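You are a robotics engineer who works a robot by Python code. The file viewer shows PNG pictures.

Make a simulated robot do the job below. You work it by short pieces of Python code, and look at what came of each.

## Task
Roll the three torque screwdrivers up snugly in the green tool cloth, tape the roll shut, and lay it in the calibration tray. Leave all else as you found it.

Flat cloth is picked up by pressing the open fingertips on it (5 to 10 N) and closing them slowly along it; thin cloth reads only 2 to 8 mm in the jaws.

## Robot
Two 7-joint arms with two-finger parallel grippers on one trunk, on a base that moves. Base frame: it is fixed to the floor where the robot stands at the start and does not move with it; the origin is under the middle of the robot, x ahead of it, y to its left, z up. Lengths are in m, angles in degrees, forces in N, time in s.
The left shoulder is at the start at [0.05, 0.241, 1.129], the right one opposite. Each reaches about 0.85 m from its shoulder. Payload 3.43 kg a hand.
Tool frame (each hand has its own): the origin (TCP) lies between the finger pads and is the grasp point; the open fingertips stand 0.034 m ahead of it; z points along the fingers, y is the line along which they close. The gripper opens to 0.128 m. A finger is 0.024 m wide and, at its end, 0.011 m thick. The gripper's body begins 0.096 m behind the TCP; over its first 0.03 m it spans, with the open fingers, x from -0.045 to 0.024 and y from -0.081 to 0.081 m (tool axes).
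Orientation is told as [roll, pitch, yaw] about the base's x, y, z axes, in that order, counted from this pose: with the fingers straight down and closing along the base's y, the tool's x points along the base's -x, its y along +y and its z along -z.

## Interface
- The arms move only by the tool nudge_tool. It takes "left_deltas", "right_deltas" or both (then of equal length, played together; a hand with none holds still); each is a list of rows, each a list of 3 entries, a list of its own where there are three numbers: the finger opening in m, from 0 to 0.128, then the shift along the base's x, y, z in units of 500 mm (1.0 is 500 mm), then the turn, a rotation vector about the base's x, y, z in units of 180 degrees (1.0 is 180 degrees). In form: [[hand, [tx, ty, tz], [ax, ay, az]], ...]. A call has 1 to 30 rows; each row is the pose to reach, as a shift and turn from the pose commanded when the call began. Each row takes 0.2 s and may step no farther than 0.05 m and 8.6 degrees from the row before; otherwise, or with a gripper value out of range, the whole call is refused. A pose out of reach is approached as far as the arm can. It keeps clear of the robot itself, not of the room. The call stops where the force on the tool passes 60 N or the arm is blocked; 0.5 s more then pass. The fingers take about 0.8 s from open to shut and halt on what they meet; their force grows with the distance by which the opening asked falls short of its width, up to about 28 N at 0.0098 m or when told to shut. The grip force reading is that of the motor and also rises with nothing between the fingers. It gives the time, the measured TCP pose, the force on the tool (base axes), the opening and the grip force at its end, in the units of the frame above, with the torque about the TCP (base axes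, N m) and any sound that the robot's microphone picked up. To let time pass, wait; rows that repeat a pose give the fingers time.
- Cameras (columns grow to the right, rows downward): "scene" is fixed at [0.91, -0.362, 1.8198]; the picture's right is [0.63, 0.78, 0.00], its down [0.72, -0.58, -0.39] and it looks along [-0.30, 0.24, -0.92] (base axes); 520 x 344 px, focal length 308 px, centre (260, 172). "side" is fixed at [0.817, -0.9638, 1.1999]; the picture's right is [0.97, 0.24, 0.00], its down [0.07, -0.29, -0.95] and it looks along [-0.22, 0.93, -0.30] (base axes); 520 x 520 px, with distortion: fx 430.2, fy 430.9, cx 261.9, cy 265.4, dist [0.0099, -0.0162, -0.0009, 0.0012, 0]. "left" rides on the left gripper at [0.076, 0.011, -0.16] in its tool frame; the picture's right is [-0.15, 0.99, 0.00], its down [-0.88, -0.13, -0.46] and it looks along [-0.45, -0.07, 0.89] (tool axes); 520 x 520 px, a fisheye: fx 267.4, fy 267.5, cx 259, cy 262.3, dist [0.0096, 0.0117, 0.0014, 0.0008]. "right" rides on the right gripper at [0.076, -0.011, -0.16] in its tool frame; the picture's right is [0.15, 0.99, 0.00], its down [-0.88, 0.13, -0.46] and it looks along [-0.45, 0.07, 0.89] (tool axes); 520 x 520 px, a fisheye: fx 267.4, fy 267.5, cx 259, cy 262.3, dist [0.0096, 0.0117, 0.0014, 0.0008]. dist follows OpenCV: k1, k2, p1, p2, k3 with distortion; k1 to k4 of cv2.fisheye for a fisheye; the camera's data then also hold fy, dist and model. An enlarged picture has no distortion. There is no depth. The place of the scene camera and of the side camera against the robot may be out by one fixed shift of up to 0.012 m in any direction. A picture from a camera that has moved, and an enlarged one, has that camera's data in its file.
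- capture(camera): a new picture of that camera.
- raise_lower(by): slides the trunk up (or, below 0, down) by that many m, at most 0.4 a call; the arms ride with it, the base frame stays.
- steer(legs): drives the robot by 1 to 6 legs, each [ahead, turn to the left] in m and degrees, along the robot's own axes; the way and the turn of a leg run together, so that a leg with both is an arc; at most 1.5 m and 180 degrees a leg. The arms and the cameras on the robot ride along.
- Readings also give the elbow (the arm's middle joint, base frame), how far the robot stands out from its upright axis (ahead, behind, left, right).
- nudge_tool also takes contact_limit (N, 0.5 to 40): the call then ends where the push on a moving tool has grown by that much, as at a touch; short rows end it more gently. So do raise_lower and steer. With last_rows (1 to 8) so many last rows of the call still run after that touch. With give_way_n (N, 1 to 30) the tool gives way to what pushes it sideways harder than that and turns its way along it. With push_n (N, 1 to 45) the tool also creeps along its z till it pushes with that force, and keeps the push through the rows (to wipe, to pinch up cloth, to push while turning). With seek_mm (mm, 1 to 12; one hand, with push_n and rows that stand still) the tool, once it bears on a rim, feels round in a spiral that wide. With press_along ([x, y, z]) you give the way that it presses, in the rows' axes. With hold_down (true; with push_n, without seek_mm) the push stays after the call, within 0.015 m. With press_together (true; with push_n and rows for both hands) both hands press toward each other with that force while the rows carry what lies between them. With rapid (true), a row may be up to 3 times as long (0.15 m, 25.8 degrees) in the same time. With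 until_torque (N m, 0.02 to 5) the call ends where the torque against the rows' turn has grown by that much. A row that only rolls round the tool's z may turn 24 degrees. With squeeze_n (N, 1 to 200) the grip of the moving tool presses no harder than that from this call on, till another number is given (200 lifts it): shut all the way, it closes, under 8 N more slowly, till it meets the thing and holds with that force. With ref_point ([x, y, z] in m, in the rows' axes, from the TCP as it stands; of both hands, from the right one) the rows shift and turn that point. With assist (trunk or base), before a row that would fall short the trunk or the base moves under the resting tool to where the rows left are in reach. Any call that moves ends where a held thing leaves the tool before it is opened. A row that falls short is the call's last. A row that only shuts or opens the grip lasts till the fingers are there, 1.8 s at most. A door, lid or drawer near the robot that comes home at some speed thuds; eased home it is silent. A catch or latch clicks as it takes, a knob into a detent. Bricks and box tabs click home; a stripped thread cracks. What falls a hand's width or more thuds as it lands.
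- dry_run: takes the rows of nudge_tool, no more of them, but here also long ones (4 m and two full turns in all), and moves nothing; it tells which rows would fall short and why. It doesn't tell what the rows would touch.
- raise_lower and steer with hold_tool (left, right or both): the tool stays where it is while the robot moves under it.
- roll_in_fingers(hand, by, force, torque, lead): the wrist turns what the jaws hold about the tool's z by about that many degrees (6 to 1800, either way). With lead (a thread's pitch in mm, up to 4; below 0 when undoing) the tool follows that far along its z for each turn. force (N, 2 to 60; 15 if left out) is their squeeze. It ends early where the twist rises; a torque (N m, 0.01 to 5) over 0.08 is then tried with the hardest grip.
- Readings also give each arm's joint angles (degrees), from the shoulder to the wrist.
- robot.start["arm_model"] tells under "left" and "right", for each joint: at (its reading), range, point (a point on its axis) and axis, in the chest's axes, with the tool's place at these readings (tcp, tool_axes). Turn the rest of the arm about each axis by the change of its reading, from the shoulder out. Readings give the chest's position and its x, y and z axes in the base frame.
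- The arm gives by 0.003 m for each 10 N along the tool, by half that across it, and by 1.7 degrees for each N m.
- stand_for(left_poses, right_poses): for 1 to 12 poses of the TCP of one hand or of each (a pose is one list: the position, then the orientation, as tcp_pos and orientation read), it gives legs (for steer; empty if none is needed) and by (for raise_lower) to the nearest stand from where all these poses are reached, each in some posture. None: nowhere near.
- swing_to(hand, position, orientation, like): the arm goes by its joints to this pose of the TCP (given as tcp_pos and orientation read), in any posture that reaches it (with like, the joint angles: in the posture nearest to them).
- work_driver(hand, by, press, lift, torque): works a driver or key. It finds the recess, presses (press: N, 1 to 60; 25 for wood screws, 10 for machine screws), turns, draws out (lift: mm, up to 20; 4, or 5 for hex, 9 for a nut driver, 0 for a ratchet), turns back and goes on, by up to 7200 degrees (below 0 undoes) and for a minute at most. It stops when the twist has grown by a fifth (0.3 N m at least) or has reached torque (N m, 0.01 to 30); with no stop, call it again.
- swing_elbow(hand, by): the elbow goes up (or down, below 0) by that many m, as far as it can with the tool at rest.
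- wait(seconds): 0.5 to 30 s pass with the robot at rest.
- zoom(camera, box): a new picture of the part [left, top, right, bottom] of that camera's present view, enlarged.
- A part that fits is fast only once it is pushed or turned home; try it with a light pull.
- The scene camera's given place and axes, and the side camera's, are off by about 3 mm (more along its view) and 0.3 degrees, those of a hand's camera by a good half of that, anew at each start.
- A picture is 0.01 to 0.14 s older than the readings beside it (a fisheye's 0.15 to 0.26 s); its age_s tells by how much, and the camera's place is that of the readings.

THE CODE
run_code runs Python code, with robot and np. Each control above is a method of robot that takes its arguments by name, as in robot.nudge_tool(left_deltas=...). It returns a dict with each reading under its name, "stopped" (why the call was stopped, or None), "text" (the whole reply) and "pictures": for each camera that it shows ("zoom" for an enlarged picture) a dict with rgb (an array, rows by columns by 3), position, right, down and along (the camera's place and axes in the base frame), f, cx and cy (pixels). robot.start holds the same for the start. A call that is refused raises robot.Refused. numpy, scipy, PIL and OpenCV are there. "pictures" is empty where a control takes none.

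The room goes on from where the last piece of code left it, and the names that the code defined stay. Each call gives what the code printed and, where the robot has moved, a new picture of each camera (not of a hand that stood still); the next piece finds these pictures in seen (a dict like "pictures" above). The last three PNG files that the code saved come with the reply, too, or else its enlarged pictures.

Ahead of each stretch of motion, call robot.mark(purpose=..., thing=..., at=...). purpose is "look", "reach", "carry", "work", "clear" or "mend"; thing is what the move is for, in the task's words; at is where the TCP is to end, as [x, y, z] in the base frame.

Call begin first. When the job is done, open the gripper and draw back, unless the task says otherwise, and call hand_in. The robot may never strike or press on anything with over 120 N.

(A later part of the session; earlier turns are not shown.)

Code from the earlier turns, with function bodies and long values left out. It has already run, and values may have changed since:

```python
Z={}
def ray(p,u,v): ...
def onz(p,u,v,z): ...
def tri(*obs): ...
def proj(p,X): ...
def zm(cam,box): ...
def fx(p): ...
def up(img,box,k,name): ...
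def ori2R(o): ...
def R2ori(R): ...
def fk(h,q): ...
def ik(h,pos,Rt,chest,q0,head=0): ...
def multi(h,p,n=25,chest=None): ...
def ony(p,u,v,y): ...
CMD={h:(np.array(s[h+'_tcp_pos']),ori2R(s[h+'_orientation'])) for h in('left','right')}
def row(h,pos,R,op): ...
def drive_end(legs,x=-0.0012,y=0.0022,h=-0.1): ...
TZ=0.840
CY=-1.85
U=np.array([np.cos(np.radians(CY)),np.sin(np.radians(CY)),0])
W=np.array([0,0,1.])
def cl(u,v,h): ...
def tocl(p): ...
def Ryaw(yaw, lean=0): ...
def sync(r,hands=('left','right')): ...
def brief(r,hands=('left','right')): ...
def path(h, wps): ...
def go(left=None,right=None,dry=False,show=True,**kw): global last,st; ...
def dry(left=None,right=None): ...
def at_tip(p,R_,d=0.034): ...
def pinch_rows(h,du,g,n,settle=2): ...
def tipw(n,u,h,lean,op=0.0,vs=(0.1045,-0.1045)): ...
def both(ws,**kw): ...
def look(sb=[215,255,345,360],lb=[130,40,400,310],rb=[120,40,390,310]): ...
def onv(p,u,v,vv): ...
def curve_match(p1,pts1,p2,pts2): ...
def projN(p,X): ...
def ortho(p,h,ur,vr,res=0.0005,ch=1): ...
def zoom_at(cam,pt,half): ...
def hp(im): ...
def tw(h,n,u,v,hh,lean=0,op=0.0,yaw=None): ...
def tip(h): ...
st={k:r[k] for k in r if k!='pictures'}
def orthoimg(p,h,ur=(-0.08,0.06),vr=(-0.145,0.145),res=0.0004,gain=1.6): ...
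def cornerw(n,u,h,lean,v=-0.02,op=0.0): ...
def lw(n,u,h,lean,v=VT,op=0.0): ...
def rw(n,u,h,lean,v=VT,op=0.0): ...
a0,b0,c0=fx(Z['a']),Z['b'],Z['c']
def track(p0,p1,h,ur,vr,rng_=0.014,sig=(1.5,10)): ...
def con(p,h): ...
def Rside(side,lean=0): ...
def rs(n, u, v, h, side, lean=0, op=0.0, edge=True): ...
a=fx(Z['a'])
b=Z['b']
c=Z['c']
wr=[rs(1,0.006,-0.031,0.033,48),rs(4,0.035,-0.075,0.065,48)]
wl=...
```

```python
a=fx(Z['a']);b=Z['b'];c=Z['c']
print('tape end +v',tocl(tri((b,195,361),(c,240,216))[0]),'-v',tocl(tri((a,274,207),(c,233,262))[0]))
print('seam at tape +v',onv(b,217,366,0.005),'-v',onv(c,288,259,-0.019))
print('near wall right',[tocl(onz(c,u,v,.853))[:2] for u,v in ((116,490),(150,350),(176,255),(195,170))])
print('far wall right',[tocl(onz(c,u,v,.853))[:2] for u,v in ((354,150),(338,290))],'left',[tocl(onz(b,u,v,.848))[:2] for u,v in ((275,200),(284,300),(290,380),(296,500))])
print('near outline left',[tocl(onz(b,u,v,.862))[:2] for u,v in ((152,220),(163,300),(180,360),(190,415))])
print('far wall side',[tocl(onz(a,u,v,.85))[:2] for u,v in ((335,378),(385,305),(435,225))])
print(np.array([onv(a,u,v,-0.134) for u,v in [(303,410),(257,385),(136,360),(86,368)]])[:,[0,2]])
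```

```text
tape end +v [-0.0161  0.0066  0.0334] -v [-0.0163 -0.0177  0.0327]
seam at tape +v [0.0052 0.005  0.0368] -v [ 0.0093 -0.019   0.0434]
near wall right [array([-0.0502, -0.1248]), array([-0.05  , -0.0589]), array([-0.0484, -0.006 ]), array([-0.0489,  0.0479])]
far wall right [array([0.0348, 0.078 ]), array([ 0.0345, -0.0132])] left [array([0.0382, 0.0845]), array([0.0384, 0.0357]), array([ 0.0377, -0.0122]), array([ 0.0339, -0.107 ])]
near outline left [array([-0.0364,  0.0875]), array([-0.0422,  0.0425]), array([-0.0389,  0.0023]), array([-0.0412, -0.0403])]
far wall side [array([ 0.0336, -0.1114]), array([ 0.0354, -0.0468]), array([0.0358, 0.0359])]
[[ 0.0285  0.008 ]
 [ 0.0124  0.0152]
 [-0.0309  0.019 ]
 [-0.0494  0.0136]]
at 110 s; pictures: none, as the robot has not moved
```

```python
def outline(p,h,v,ur=(-0.08,0.07)):
    im=ortho(p,h,ur,(v-0.002,v+0.002),0.0002).mean(0)
    g=(im[:,1]-0.5*(im[:,0]+im[:,2]))/(im.sum(1)+1)
    k=np.where(g>0.04)[0]
    return (round(ur[0]+k[0]*0.0002,4),round(ur[0]+k[-1]*0.0002,4)) if len(k) else None
def widths(tag):
    zs=fx(zm('side',[200,265,300,345]));zl=zm('left',[170,60,350,300]);zr=zm('right',[130,110,330,320])
    for nm,p,vs_ in (('side',zs,(-0.07,-0.04)),('left',zl,(0.02,0.045)),('right',zr,(-0.03,0.02))):
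        print(tag,nm,[outline(p,0.853-TZ,v) for v in vs_])
    return zs,zl,zr
widths('before')
r=go(left=[lw(3,0.0335,0.051,-34,-0.007)],contact_limit=4);sync(st);print(tip('left'))
zs,zl,zr=widths('after')
```

```text
before side [(np.float64(-0.0524), np.float64(0.0364)), (np.float64(-0.052), np.float64(0.0372))]
before left [(np.float64(-0.0498), np.float64(0.041)), (np.float64(-0.0506), np.float64(0.0412))]
before right [(np.float64(-0.0494), np.float64(0.023)), (np.float64(-0.049), np.float64(0.0158))]
t 111.4 stopped None
left [0.6764, -0.1696, 0.9198] cl [ 0.0527 -0.0074  0.0798] [-34.1, 0.0, -92.0] F [-0.2, 0.5, 0.2] T [-0.06, 0.02, -0.02] op 0.0016 gf 28.1 q [101.4, -8.7, -124.4, 41.3, -31.9, 102.0, 132.0]
>> left joints allow a turn about the tool's z of: [310.0, -40.0]
[ 0.0336 -0.0074  0.0516]
after side [(np.float64(-0.0494), np.float64(0.0384)), (np.float64(-0.048), np.float64(0.0392))]
after left [(np.float64(-0.0518), np.float64(0.0398)), (np.float64(-0.053), np.float64(0.0398))]
after right [(np.float64(-0.0454), np.float64(0.023)), (np.float64(-0.0452), np.float64(0.0264))]
at 111 s; pictures: scene, left, side, 285_zoom.png, 286_zoom.png, 287_zoom.png
```

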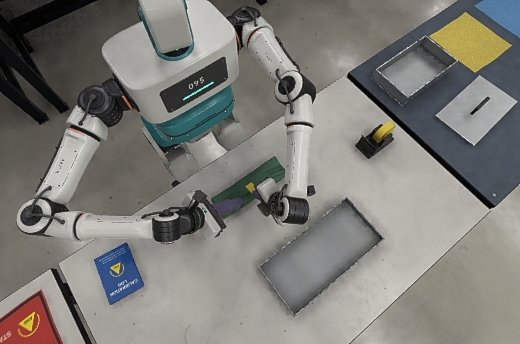

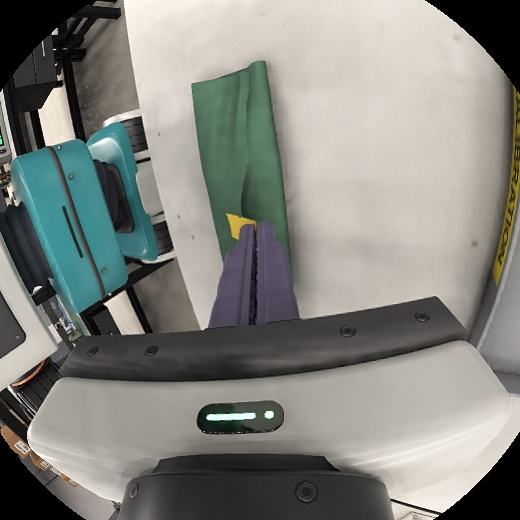

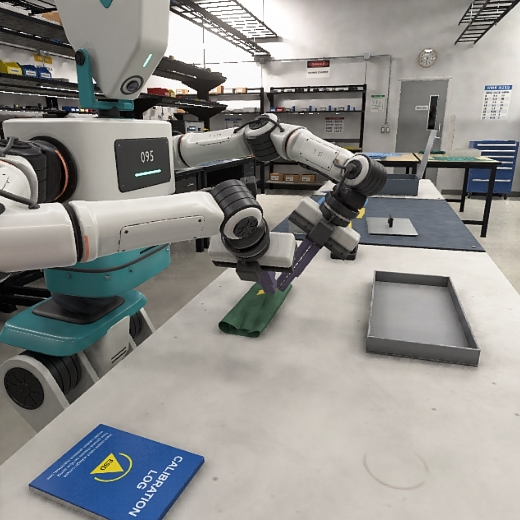

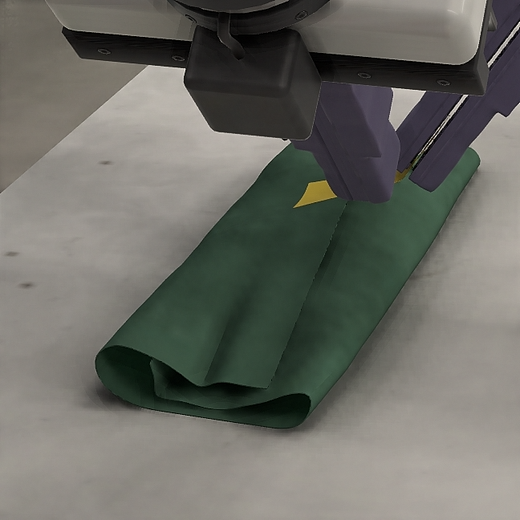

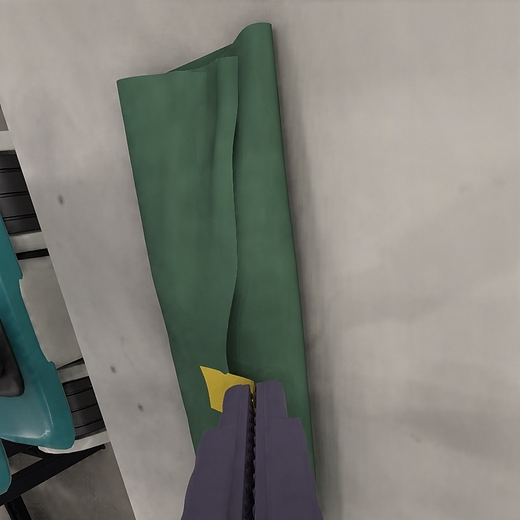

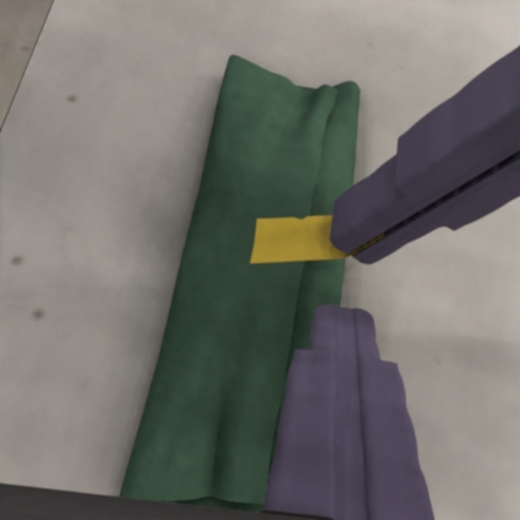

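```python
robot.mark(purpose='work',thing='tape strip, lay it across the seam',at=lw(1,0.0355,0.021,-34)[1].tolist())
r=go(left=[lw(2,0.0362,0.040,-34,-0.007),lw(2,0.0368,0.029,-34,-0.007),lw(3,0.0355,0.0195,-34,-0.007)],contact_limit=3.5);sync(st);print(tip('left'))
zs,zl,zr=widths('down')
```

```text
t 113.3 stopped None
left [0.6783, -0.1708, 0.8883] cl [ 0.0546 -0.0085  0.0483] [-34.1, 0.0, -92.0] F [-0.2, -0.3, -1.0] T [-0.02, -0.03, -0.03] op 0.0016 gf 28.7 q [97.6, -9.8, -125.5, 39.0, -33.5, 100.2, 130.5]
>> left joints allow a turn about the tool's z of: [310.0, -50.0]
[ 0.0355 -0.0085  0.0201]
down side [(np.float64(-0.0498), np.float64(0.039)), (np.float64(-0.0482), np.float64(0.0394))]
down left [(np.float64(-0.0548), np.float64(0.0398)), (np.float64(-0.0554), np.float64(0.0394))]
down right [(np.float64(-0.0458), np.float64(0.023)), (np.float64(-0.0454), np.float64(0.0342))]
at 113 s; pictures: scene, left, side, 290_zoom.png, 291_zoom.png, 292_zoom.png
```

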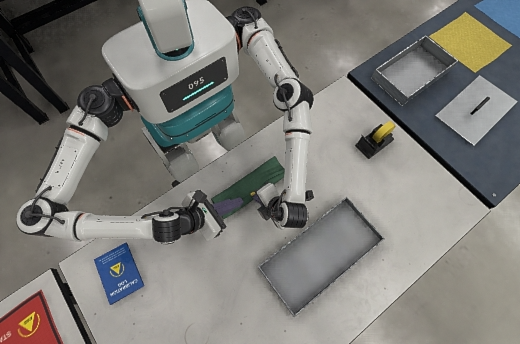

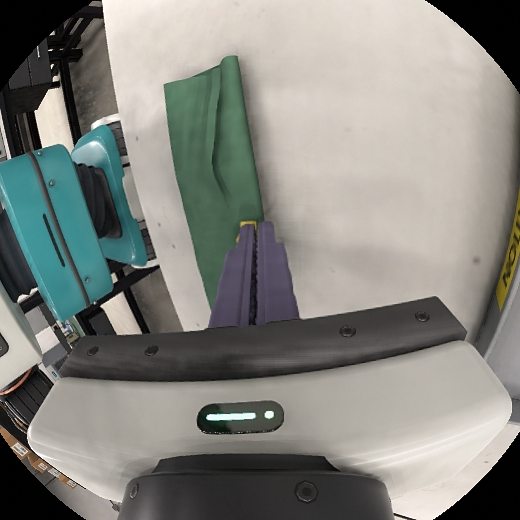

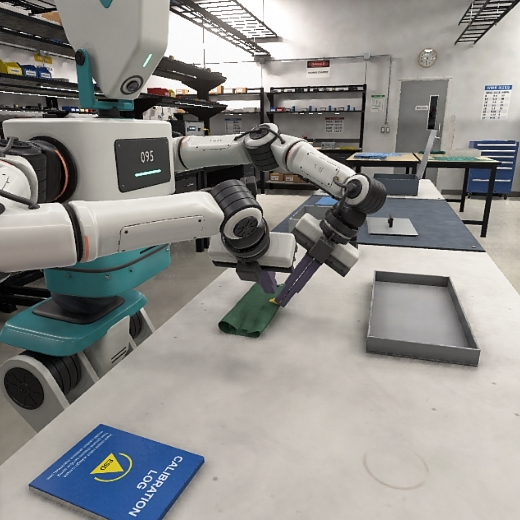

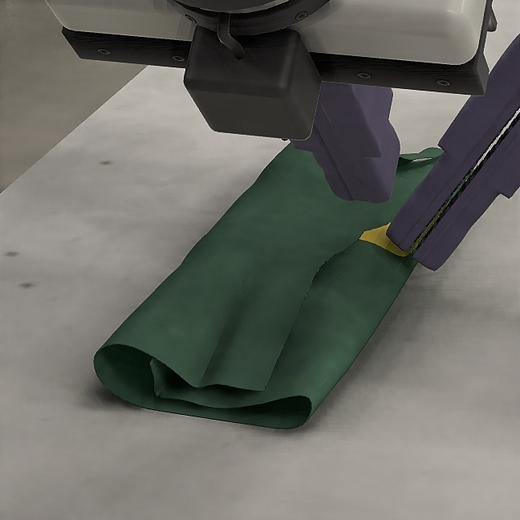

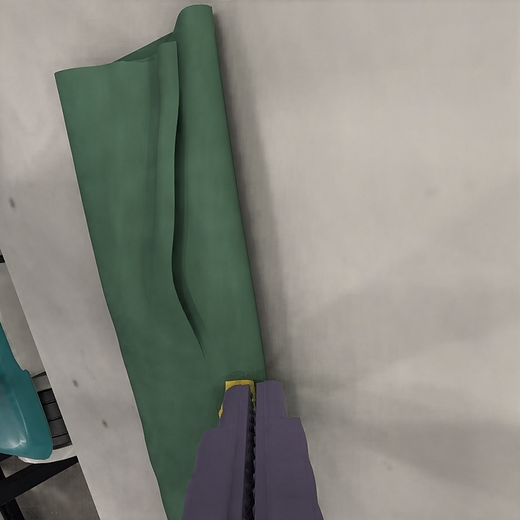

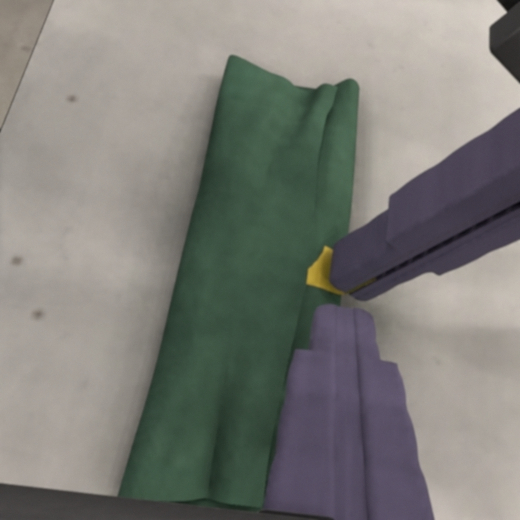

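```python
p0,Rr=CMD['left']
r=go(left=[(4,p0+Rr[:,2]*0.009,None,0.0)],contact_limit=3.5);sync(st);print(tip('left'))
look([240,275,300,325],lb=[200,170,300,270],rb=[210,160,300,250])
```

```text
t 114.4 stopped None
left [0.674, -0.1697, 0.884] cl [ 0.0503 -0.0076  0.044 ] [-34.1, 0.0, -91.9] F [1.8, -0.8, 2.4] T [0.0, 0.05, 0.0] op 0.0014 gf 27.7 q [97.8, -8.5, -125.5, 42.1, -33.5, 98.3, 131.3]
>> left joints allow a turn about the tool's z of: [310.0, -40.0]
[ 0.0312 -0.0076  0.0158]
at 114 s; pictures: scene, left, side, 295_zoom.png, 296_zoom.png, 297_zoom.png
```

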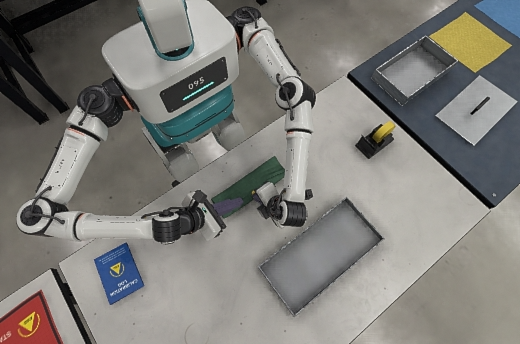

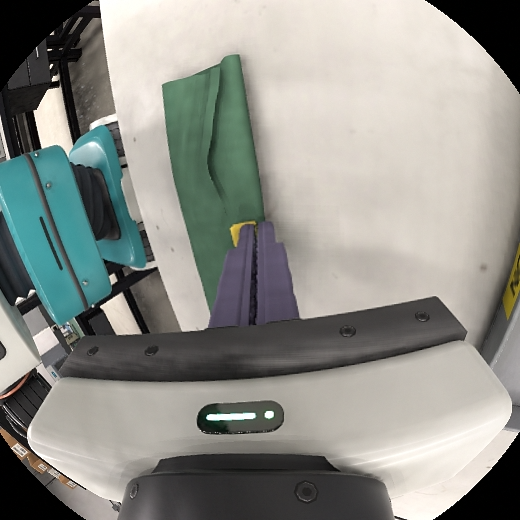

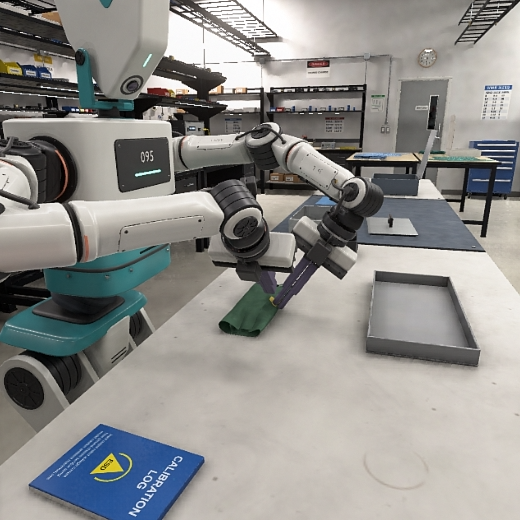

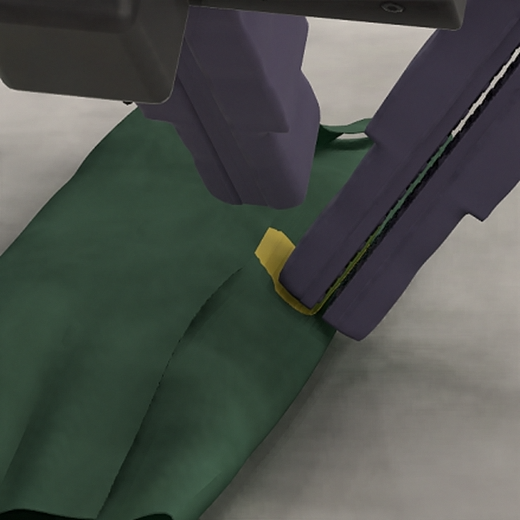

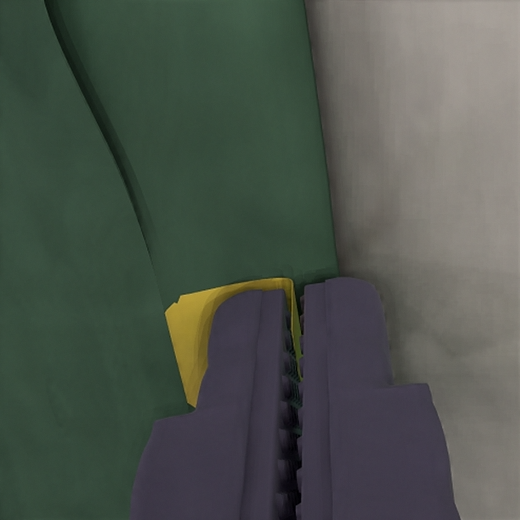

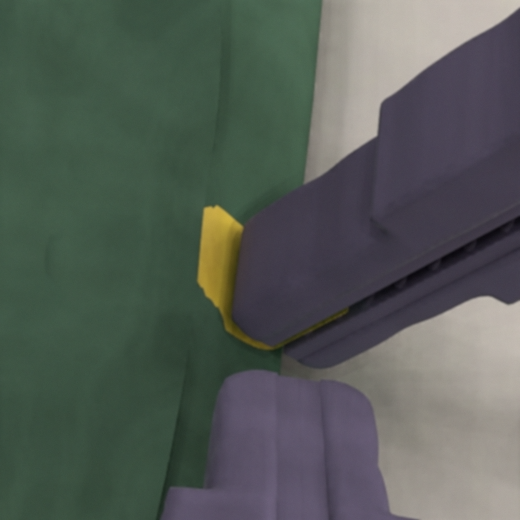

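```python
p0,Rr=CMD['left'];ty=Rr[:,1];print(ty)
robot.mark(purpose='clear',thing='tape strip',at=(p0-Rr[:,2]*0.04).tolist())
r=go(left=[(1,None,None,0.011),(2,p0+ty*0.003,None,0.011)]);sync(st);print(tip('left'))
look([250,280,305,325],lb=[200,170,300,270],rb=[220,160,310,250])
```

```text
[ 0.8276 -0.0275 -0.5606]
t 115.7 stopped None
left [0.675, -0.1694, 0.8799] cl [ 0.0513 -0.0072  0.0399] [-34.3, -0.1, -91.9] F [0.7, -0.3, 3.9] T [0.0, 0.13, 0.0] op 0.0109 gf 0.6 q [97.1, -9.0, -125.6, 40.6, -33.6, 98.9, 130.7]
>> left joints allow a turn about the tool's z of: [310.0, -50.0]
[ 0.0321 -0.0073  0.0118]
at 116 s; pictures: scene, left, side, 300_zoom.png, 301_zoom.png, 302_zoom.png
```

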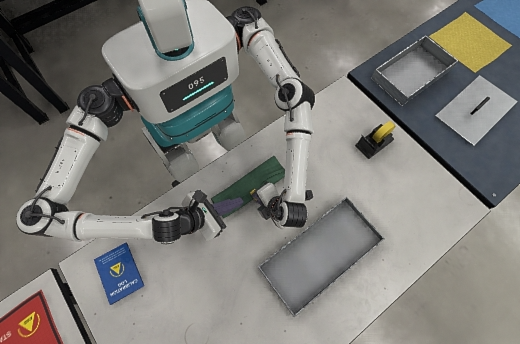

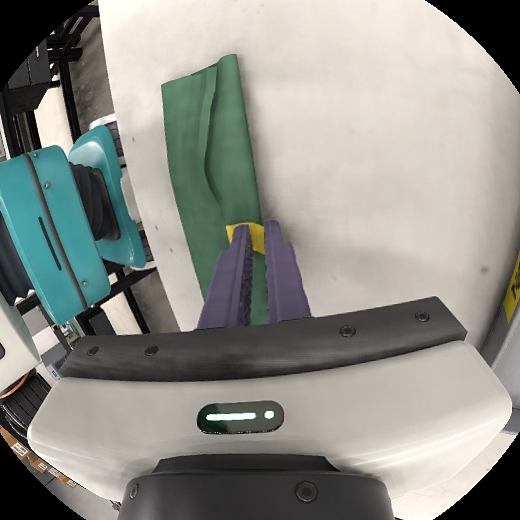

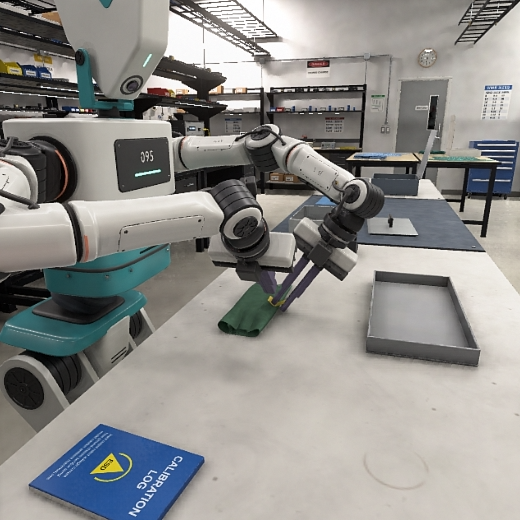

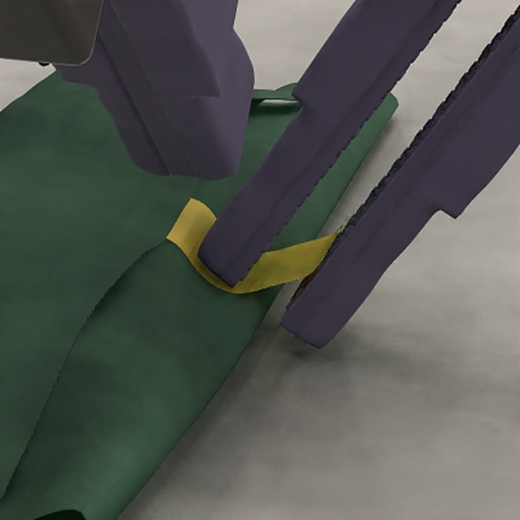

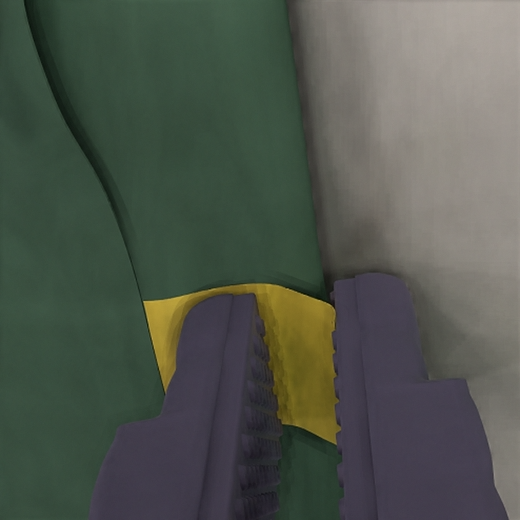

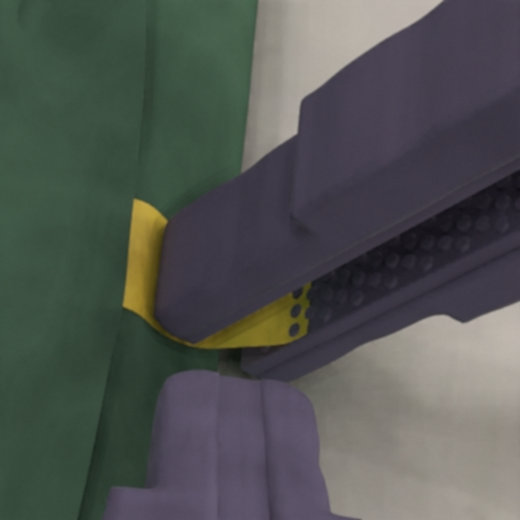

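```python
robot.mark(purpose='work',thing='tape strip, press over the seam',at=rs(1,0.005,-0.007,0.022,48)[1].tolist())
r=go(right=[rs(3,0.008,-0.035,0.048,48),rs(2,0.005,-0.010,0.031,48)],show=False);sync(st,('right',));print(tip('right'))
r=go(right=[rs(4,0.005,-0.008,0.0195,48)],contact_limit=8)
robot.mark(purpose='clear',thing='tape strip',at=(CMD['left'][0]-CMD['left'][1][:,2]*0.03).tolist())
p0,Rr=CMD['left']
r=go(left=[(2,p0-Rr[:,2]*0.012+W*0.002,None,0.011),(3,p0-Rr[:,2]*0.032+W*0.004+U*0.004,None,0.02)]);sync(st,('left',));print(tip('left'),r['right_contact_force'])
look([245,275,305,325],lb=[190,160,310,280],rb=[220,170,330,280])
```

```text
[ 0.0048 -0.0006  0.0378]
t 118.7 stopped stopped in row 4 (right hand): the force on the tool changed by as much as was asked; the commanded pose now lies on the row's line, as far along as the tool got
right [0.6274, -0.1842, 0.896] cl [ 0.0042 -0.0236  0.056 ] [0.1, 48.3, -91.9] F [-0.4, -1.1, 1.8] T [0.01, 0.04, 0.02] op 0.0 gf 21.7 q [75.2, 49.9, -86.4, 115.7, -75.7, 44.5, -36.2]
>> right joints allow a turn about the tool's z of: [280.0, -140.0]
>> stopped in row 4 (right hand): the force on the tool changed by as much as was asked; the commanded pose now lies on the row's line, as far along as the tool got
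t 120.0 stopped None
left [0.6983, -0.1702, 0.9089] cl [ 0.0746 -0.0073  0.0689] [-34.4, -0.1, -92.0] F [-0.2, -0.3, 0.4] T [0.0, -0.03, -0.03] op 0.0208 gf 0.0 q [95.2, -14.6, -125.5, 24.0, -34.2, 109.1, 126.0]
>> left joints allow a turn about the tool's z of: [300.0, -50.0]
[ 0.0554 -0.0073  0.0408] [-1.4, -0.7, 1.7]
at 120 s; pictures: scene, right, left, side, 307_zoom.png, 308_zoom.png, 309_zoom.png
```

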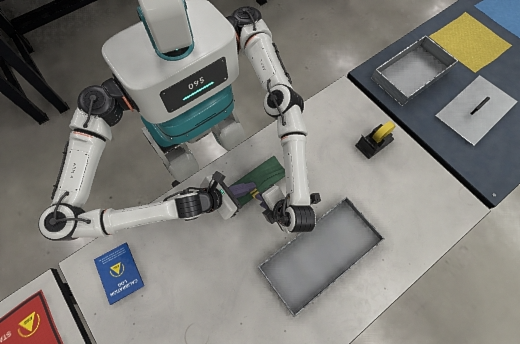

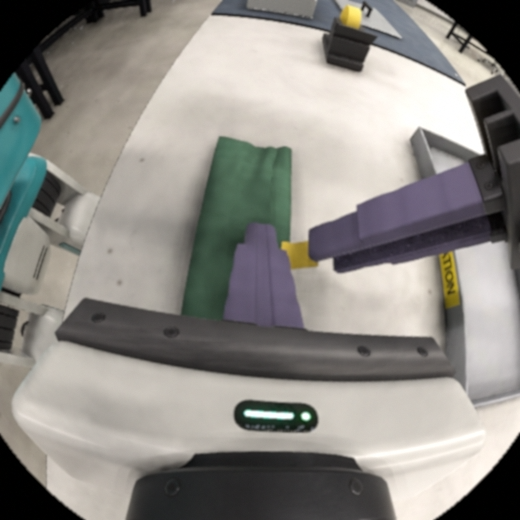

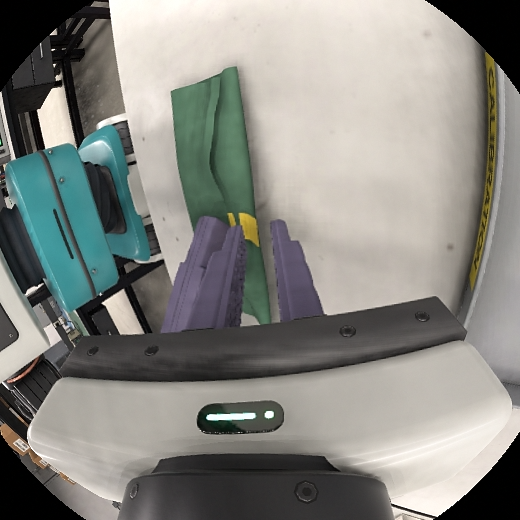

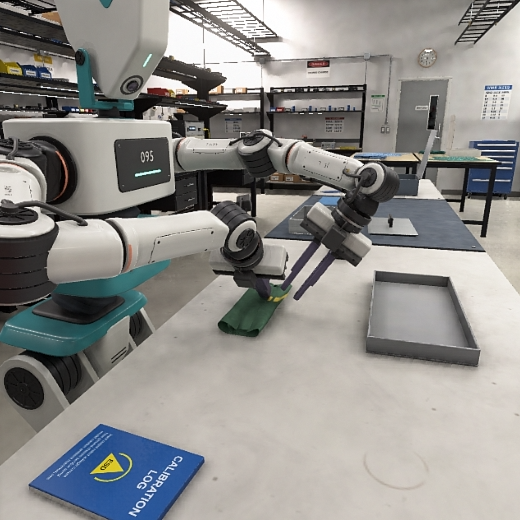

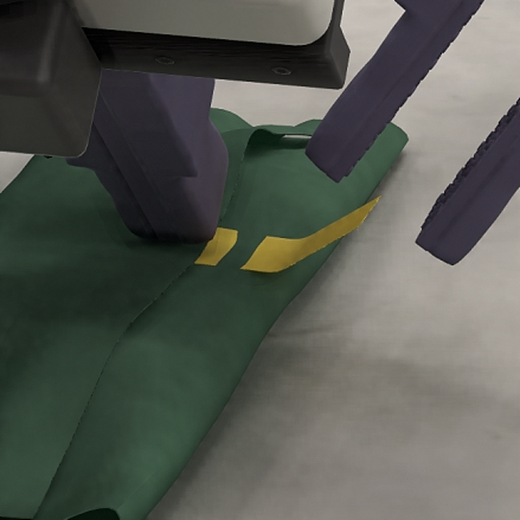

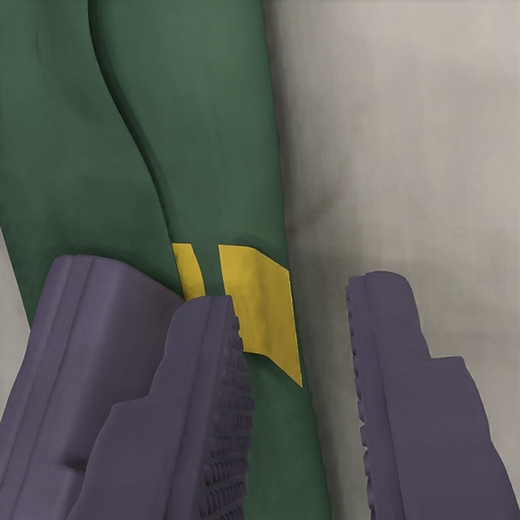

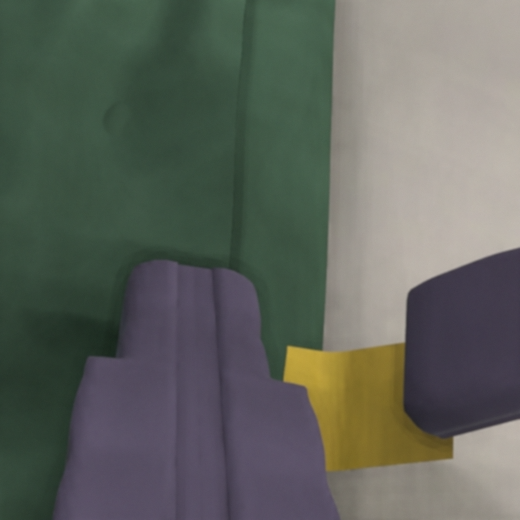

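```python
print([tocl(p) for p in ([0.8327,-0.3013,0.869],[0.9996,-0.3075,0.869],[1.0115,0.046,0.869],[0.8444,0.0494,0.869])])
for h,yaw in (('left',270),('right',-90)):
    for lean in (0,6,12):
        R_=Ryaw(yaw+CY,lean);p=at_tip(cl(0.283,0.04,0.012),R_)
        try:
            r=robot.stand_for(**{h+'_poses':[list(p)+list(R2ori(R_))]});print(h,lean,r['text'].replace('\n',' '))
        except Exception as e: print(e)
a=zm('side',[0,190,260,450]);c_=zm('left',[20,90,200,330])
```

```text
[array([ 0.2131, -0.134 ,  0.029 ]), array([ 0.3801, -0.1348,  0.029 ]), array([0.3806, 0.2189, 0.029 ]), array([0.2135, 0.2169, 0.029 ])]
left 0 legs: [[0.0, -60.0]] by: 0.0
left 6 legs: [[0.0, -90.0], [0.075, 0.0], [0.0, 60.0]] by: 0.0
left 12 legs: [[0.0, -30.0]] by: 0.0
right 0 legs: [[0.0, 60.0]] by: 0.0
right 6 legs: [[0.0, -90.0], [-0.15, 0.0], [0.0, 120.0]] by: 0.0
right 12 legs: [[0.0, -90.0], [-0.075, 0.0], [0.0, 120.0]] by: 0.0
at 120 s; pictures: scene, side, 317_zoom.png, 318_zoom.png
```

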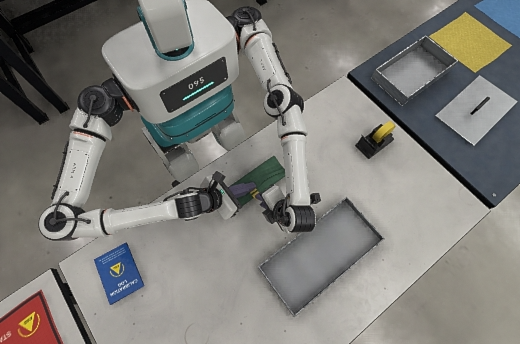

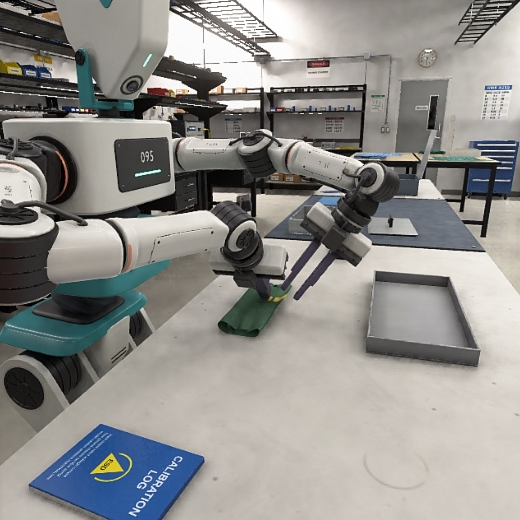

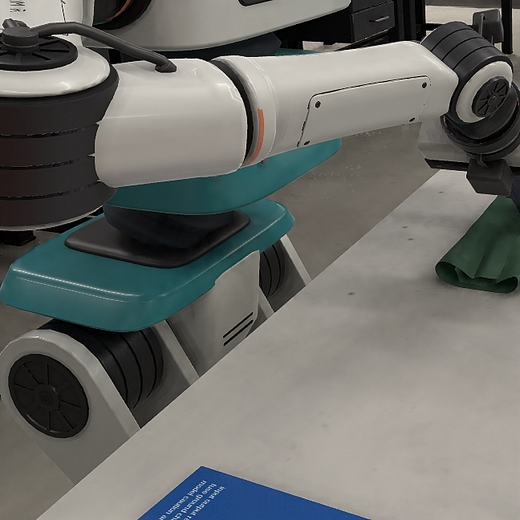

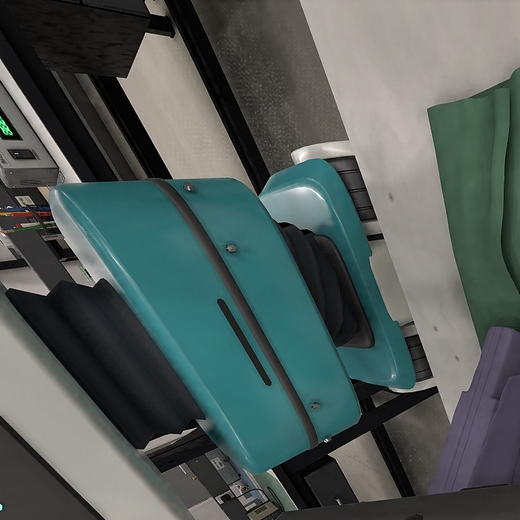

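```python
ch=np.array(st['chest position']);q0=np.array(st['left_joint angles']);base=np.array(st['robot x, y, heading']);print(ch,base)
for dh in (-10,-15,-20):
    for lean in (0,4):
        R_=Ryaw(270+CY,lean)
        q,e,ea=ik('left',at_tip(cl(0.283,0.045,0.012),R_),R_,ch,np.array([100,5,-105,50,-70,85,120.]),head=-2.2+dh);print(dh,lean,q.round(0),round(e,1),round(ea,1))
wr=[rs(1,0.004,-0.014,0.030,48),rs(6,-0.01,-0.12,0.09,40),rs(5,-0.03,-0.21,0.12,25)]
wl=[lw(3,0.048,0.058,-28,op=0.05),lw(5,0.012,0.056,-8,op=0.10),lw(3,-0.006,0.040,0,op=0.10),lw(3,-0.006,0.004,0,op=0.10)]
go(left=wl,right=wr,dry=True)
zs=fx(zm('side',[200,265,300,345]));zl=zm('left',[150,60,330,330]);zr=zm('right',[150,110,330,320])
for nm,p,vs_ in (('side',zs,(-0.07,-0.045)),('left',zl,(0.02,0.045)),('right',zr,(0.03,0.05))):
    print(nm,[outline(p,0.013,v) for v in vs_])
```

```text
[ 0.2302 -0.1468  1.1261] [ 0.2299 -0.1456 -1.9   ]
-10 0 [  91.   -4. -108.    8.  -72.   88.  111.] 0.5 0.2
-10 4 [  95.    8. -110.   34.  -74.   81.  125.] 0.0 0.0
-15 0 [  96.   15. -110.   37.  -72.   84.  125.] 0.0 0.0
-15 4 [  98.   20. -111.   48.  -75.   79.  131.] 0.0 0.0
-20 0 [  98.   27. -111.   50.  -73.   82.  131.] 0.0 0.0
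-20 4 [ 100.   30. -112.   58.  -76.   77.  136.] 0.0 0.0
left 14 max step 0.0146 4.0
right 14 max step 0.0227 3.0
every row is in reach
side [(np.float64(-0.0512), np.float64(0.035)), (np.float64(-0.05), np.float64(0.0344))]
left [(np.float64(-0.062), np.float64(0.0344)), (np.float64(-0.0618), np.float64(0.0356))]
right [(np.float64(-0.0484), np.float64(0.0334)), (np.float64(-0.0488), np.float64(0.033))]
at 120 s; pictures: scene, side, 321_zoom.png, 322_zoom.png, 323_zoom.png
```

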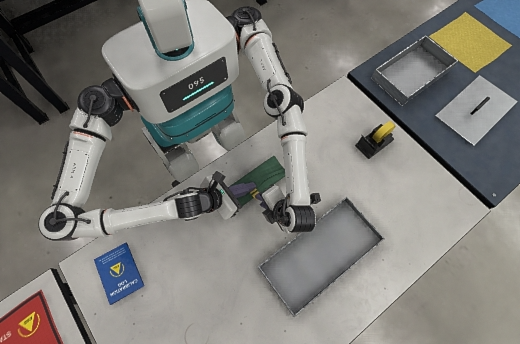

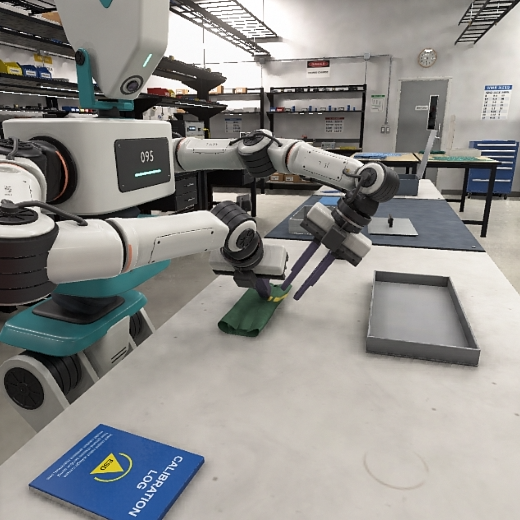

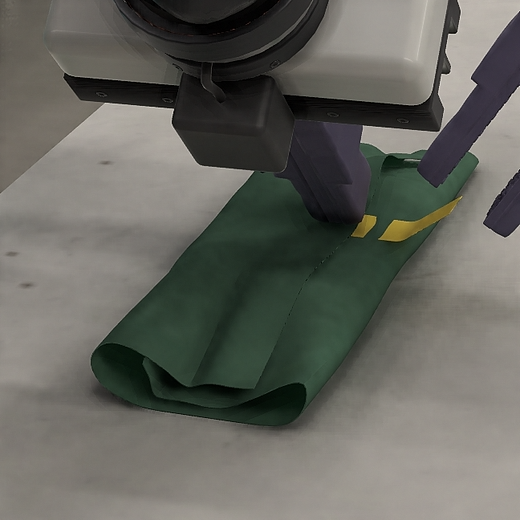

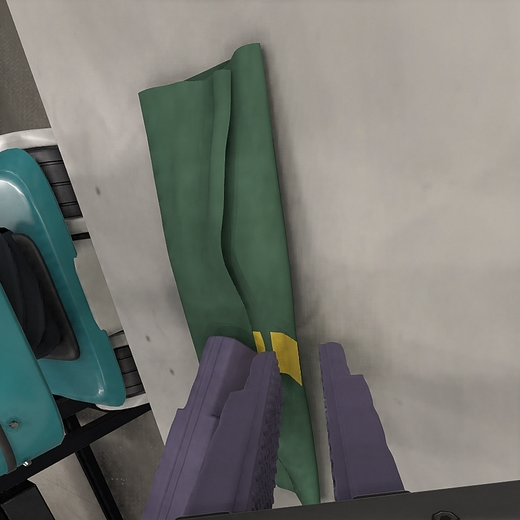

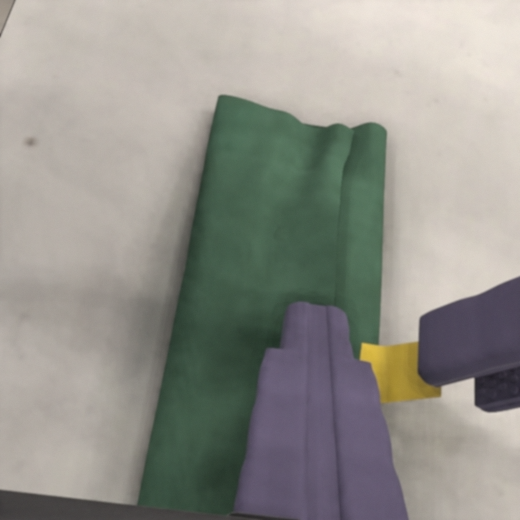

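```python
sync(st,('left',))
robot.mark(purpose='reach',thing='taped roll',at=lw(1,-0.010,0.004,0)[1].tolist())
wr=[rs(1,0.004,-0.014,0.030,48),rs(6,-0.01,-0.12,0.09,40),rs(5,-0.03,-0.21,0.12,25)]
wl=[lw(3,0.048,0.060,-28,op=0.04),lw(5,0.014,0.062,-9,op=0.095),lw(4,-0.0095,0.046,0,op=0.095)]
r=go(left=wl,right=wr);sync(st);print(tip('left'))
Z['a']=zm('side',[200,265,300,345]);Z['b']=zm('left',[170,60,350,330]);Z['c']=zm('left',[210,170,320,260])
```

```text
t 122.8 stopped None
left [0.6144, -0.1667, 0.9201] cl [-0.0094 -0.0065  0.0801] [0.2, 0.0, -91.6] F [0.8, -1.1, -1.1] T [0.02, -0.02, 0.01] op 0.0947 gf 0.1 q [129.9, 1.2, -127.0, 101.7, -49.4, 55.2, 164.1]
right [0.5888, -0.3742, 0.9966] cl [-0.0283 -0.2147  0.1566] [0.0, 24.7, -91.9] F [1.1, 0.8, 0.3] T [-0.02, -0.01, -0.01] op 0.0 gf 22.5 q [94.2, 71.0, -77.9, 120.8, -65.0, 83.6, -38.3]
>> left joints allow a turn about the tool's z of: [350.0, -30.0]
>> right joints allow a turn about the tool's z of: [210.0, -130.0]
[-0.0093 -0.0065  0.0461]
at 123 s; pictures: scene, right, left, side, 326_zoom.png, 327_zoom.png, 328_zoom.png
```

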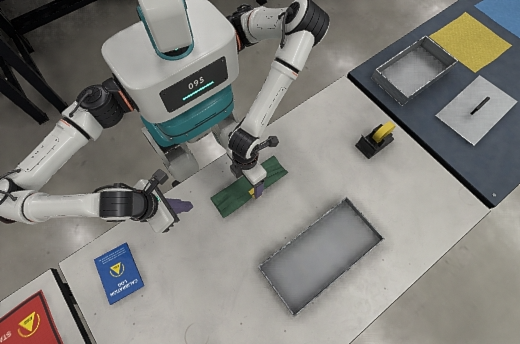

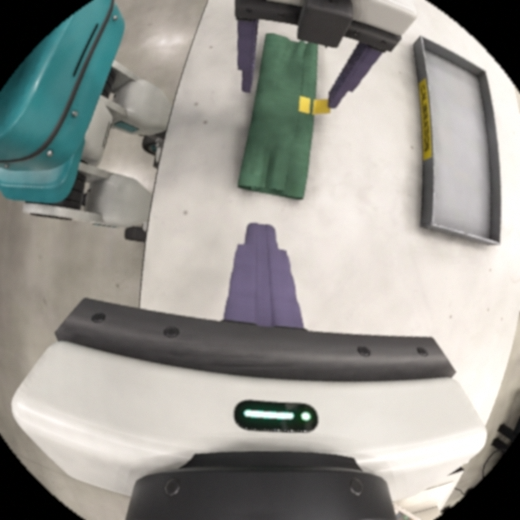

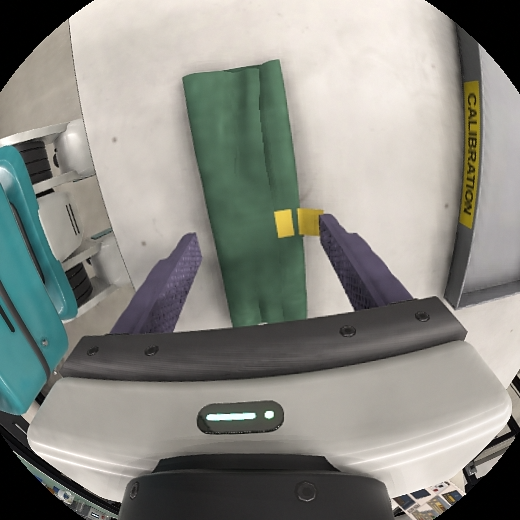

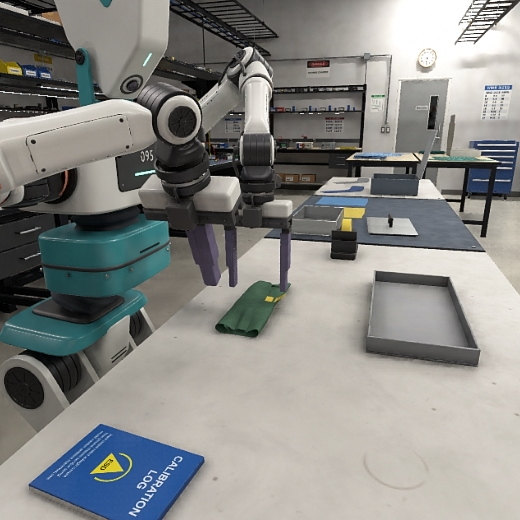

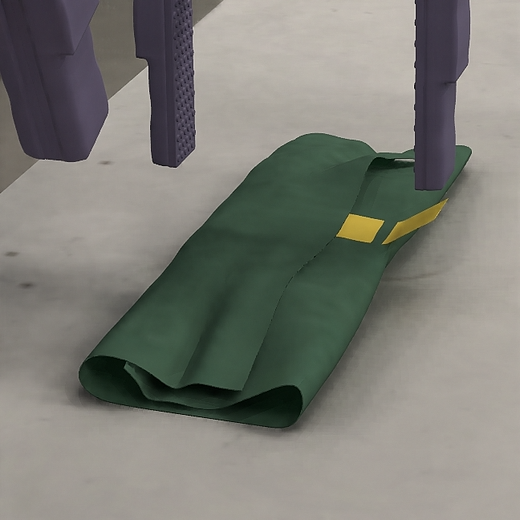

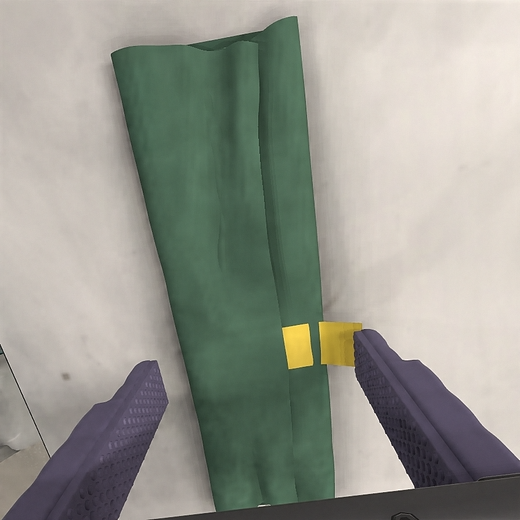

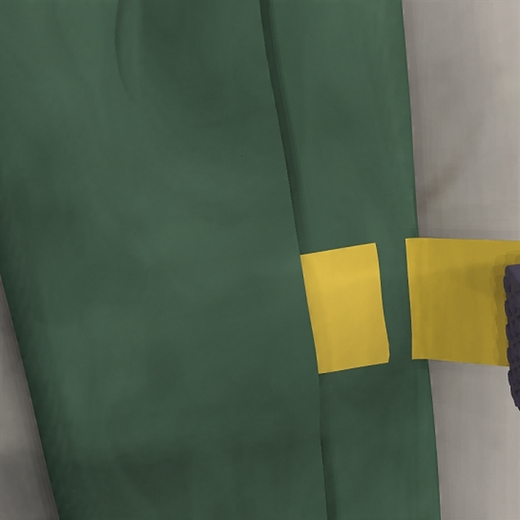

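```python
a=fx(Z['a']);b=Z['b'];c=Z['c']
Z['a2']=zm('side',[255,285,295,315]);a2=fx(Z['a2'])
pts=[tri((c,317,373),(a,336,236)),tri((c,389,361),(a,372,242)),tri((c,412,358),(a,382,243))]
for x,res in pts: print(tocl(x),res)
print('tail end',onv(a,436,219,-0.019),onv(a,448,199,0.005))
pts2=[tri((c,300,254),(a,349,214)),tri((c,376,243),(a,384,220)),tri((c,405,238),(a,395,223))]
for x,res in pts2: print(tocl(x),res)
print('walls',[outline(b,0.013,v) for v in (-0.06,-0.035,0.02,0.045,0.09)])
Z['r']=zm('right',[230,20,350,210])
```

```text
[ 0.0063 -0.0193  0.0239] [0.0027, 0.0027]
[ 0.0205 -0.0193  0.0228] [0.0027, 0.0027]
[ 0.0248 -0.0194  0.0228] [0.0025, 0.0025]
tail end [ 0.0482 -0.019   0.035 ] [0.0476 0.005  0.0341]
[0.0055 0.0046 0.0237] [0.0023, 0.0023]
[0.0198 0.0043 0.0226] [0.0024, 0.0024]
[0.0248 0.0041 0.0219] [0.0019, 0.0019]
walls [(np.float64(-0.0554), np.float64(0.0264)), (np.float64(-0.0552), np.float64(0.0266)), (np.float64(-0.0552), np.float64(0.0264)), (np.float64(-0.055), np.float64(0.0264)), (np.float64(-0.0554), np.float64(0.0258))]
at 123 s; pictures: 330_zoom.png, 331_zoom.png
```

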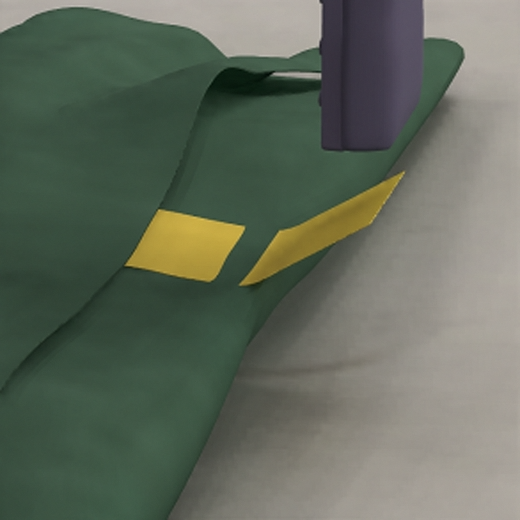

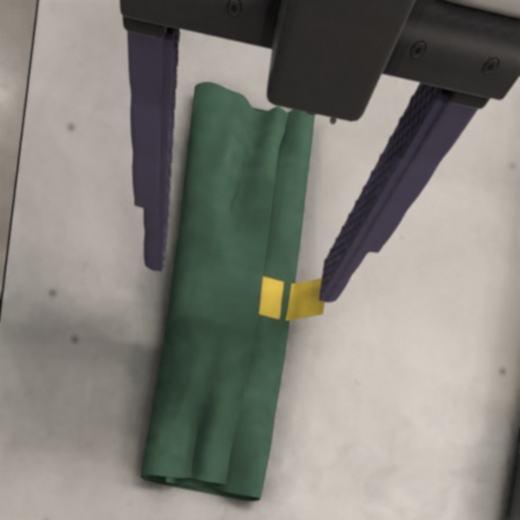

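```python
def plen(p,px,v):
    P_=np.array([onv(p,u_,v_,v) for u_,v_ in px]);return P_[:,[0,2]].round(4).tolist(),np.linalg.norm(np.diff(P_,axis=0),axis=1).sum().round(4)
print('now',plen(a2,[(125,265),(212,281),(240,286),(372,222)],-0.019))
print('earlier',plen(a0,[(245,281),(300,260),(332,236),(352,208),(425,128)],-0.0186))
```

```text
now ([[0.0089, 0.0239], [0.0228, 0.0228], [0.0272, 0.0224], [0.0477, 0.0351]], np.float64(0.0424))
earlier ([[0.0017, 0.0306], [0.0116, 0.0356], [0.0173, 0.0406], [0.0208, 0.0461], [0.0334, 0.0619]], np.float64(0.0453))
at 123 s; pictures: none, as the robot has not moved
```

```python
print(tocl(onz(b,158,362,TZ+0.048)),tocl(onz(b,354,331,TZ+0.048)))
r=go(left=[lw(2,-0.012,0.034,0,-0.008,op=0.095),lw(5,-0.0135,0.0045,0,-0.008,op=0.095)],contact_limit=4);sync(st);print(tip('left'))
Z['a']=zm('side',[220,270,300,335]);Z['b']=zm('left',[170,130,350,310])
```

```text
[-0.0594  0.0027  0.048 ] [0.0364 0.0045 0.048 ]
t 125.0 stopped None
left [0.61, -0.1679, 0.8801] cl [-0.0138 -0.0078  0.0401] [0.1, 0.0, -92.2] F [0.4, -0.3, 0.1] T [-0.03, 0.0, -0.01] op 0.0947 gf 0.0 q [126.4, -1.5, -130.2, 102.5, -52.5, 49.7, 166.1]
>> left joints allow a turn about the tool's z of: [350.0, -20.0]
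[-0.0137 -0.0078  0.0061]
at 125 s; pictures: scene, left, side, 333_zoom.png, 334_zoom.png
```

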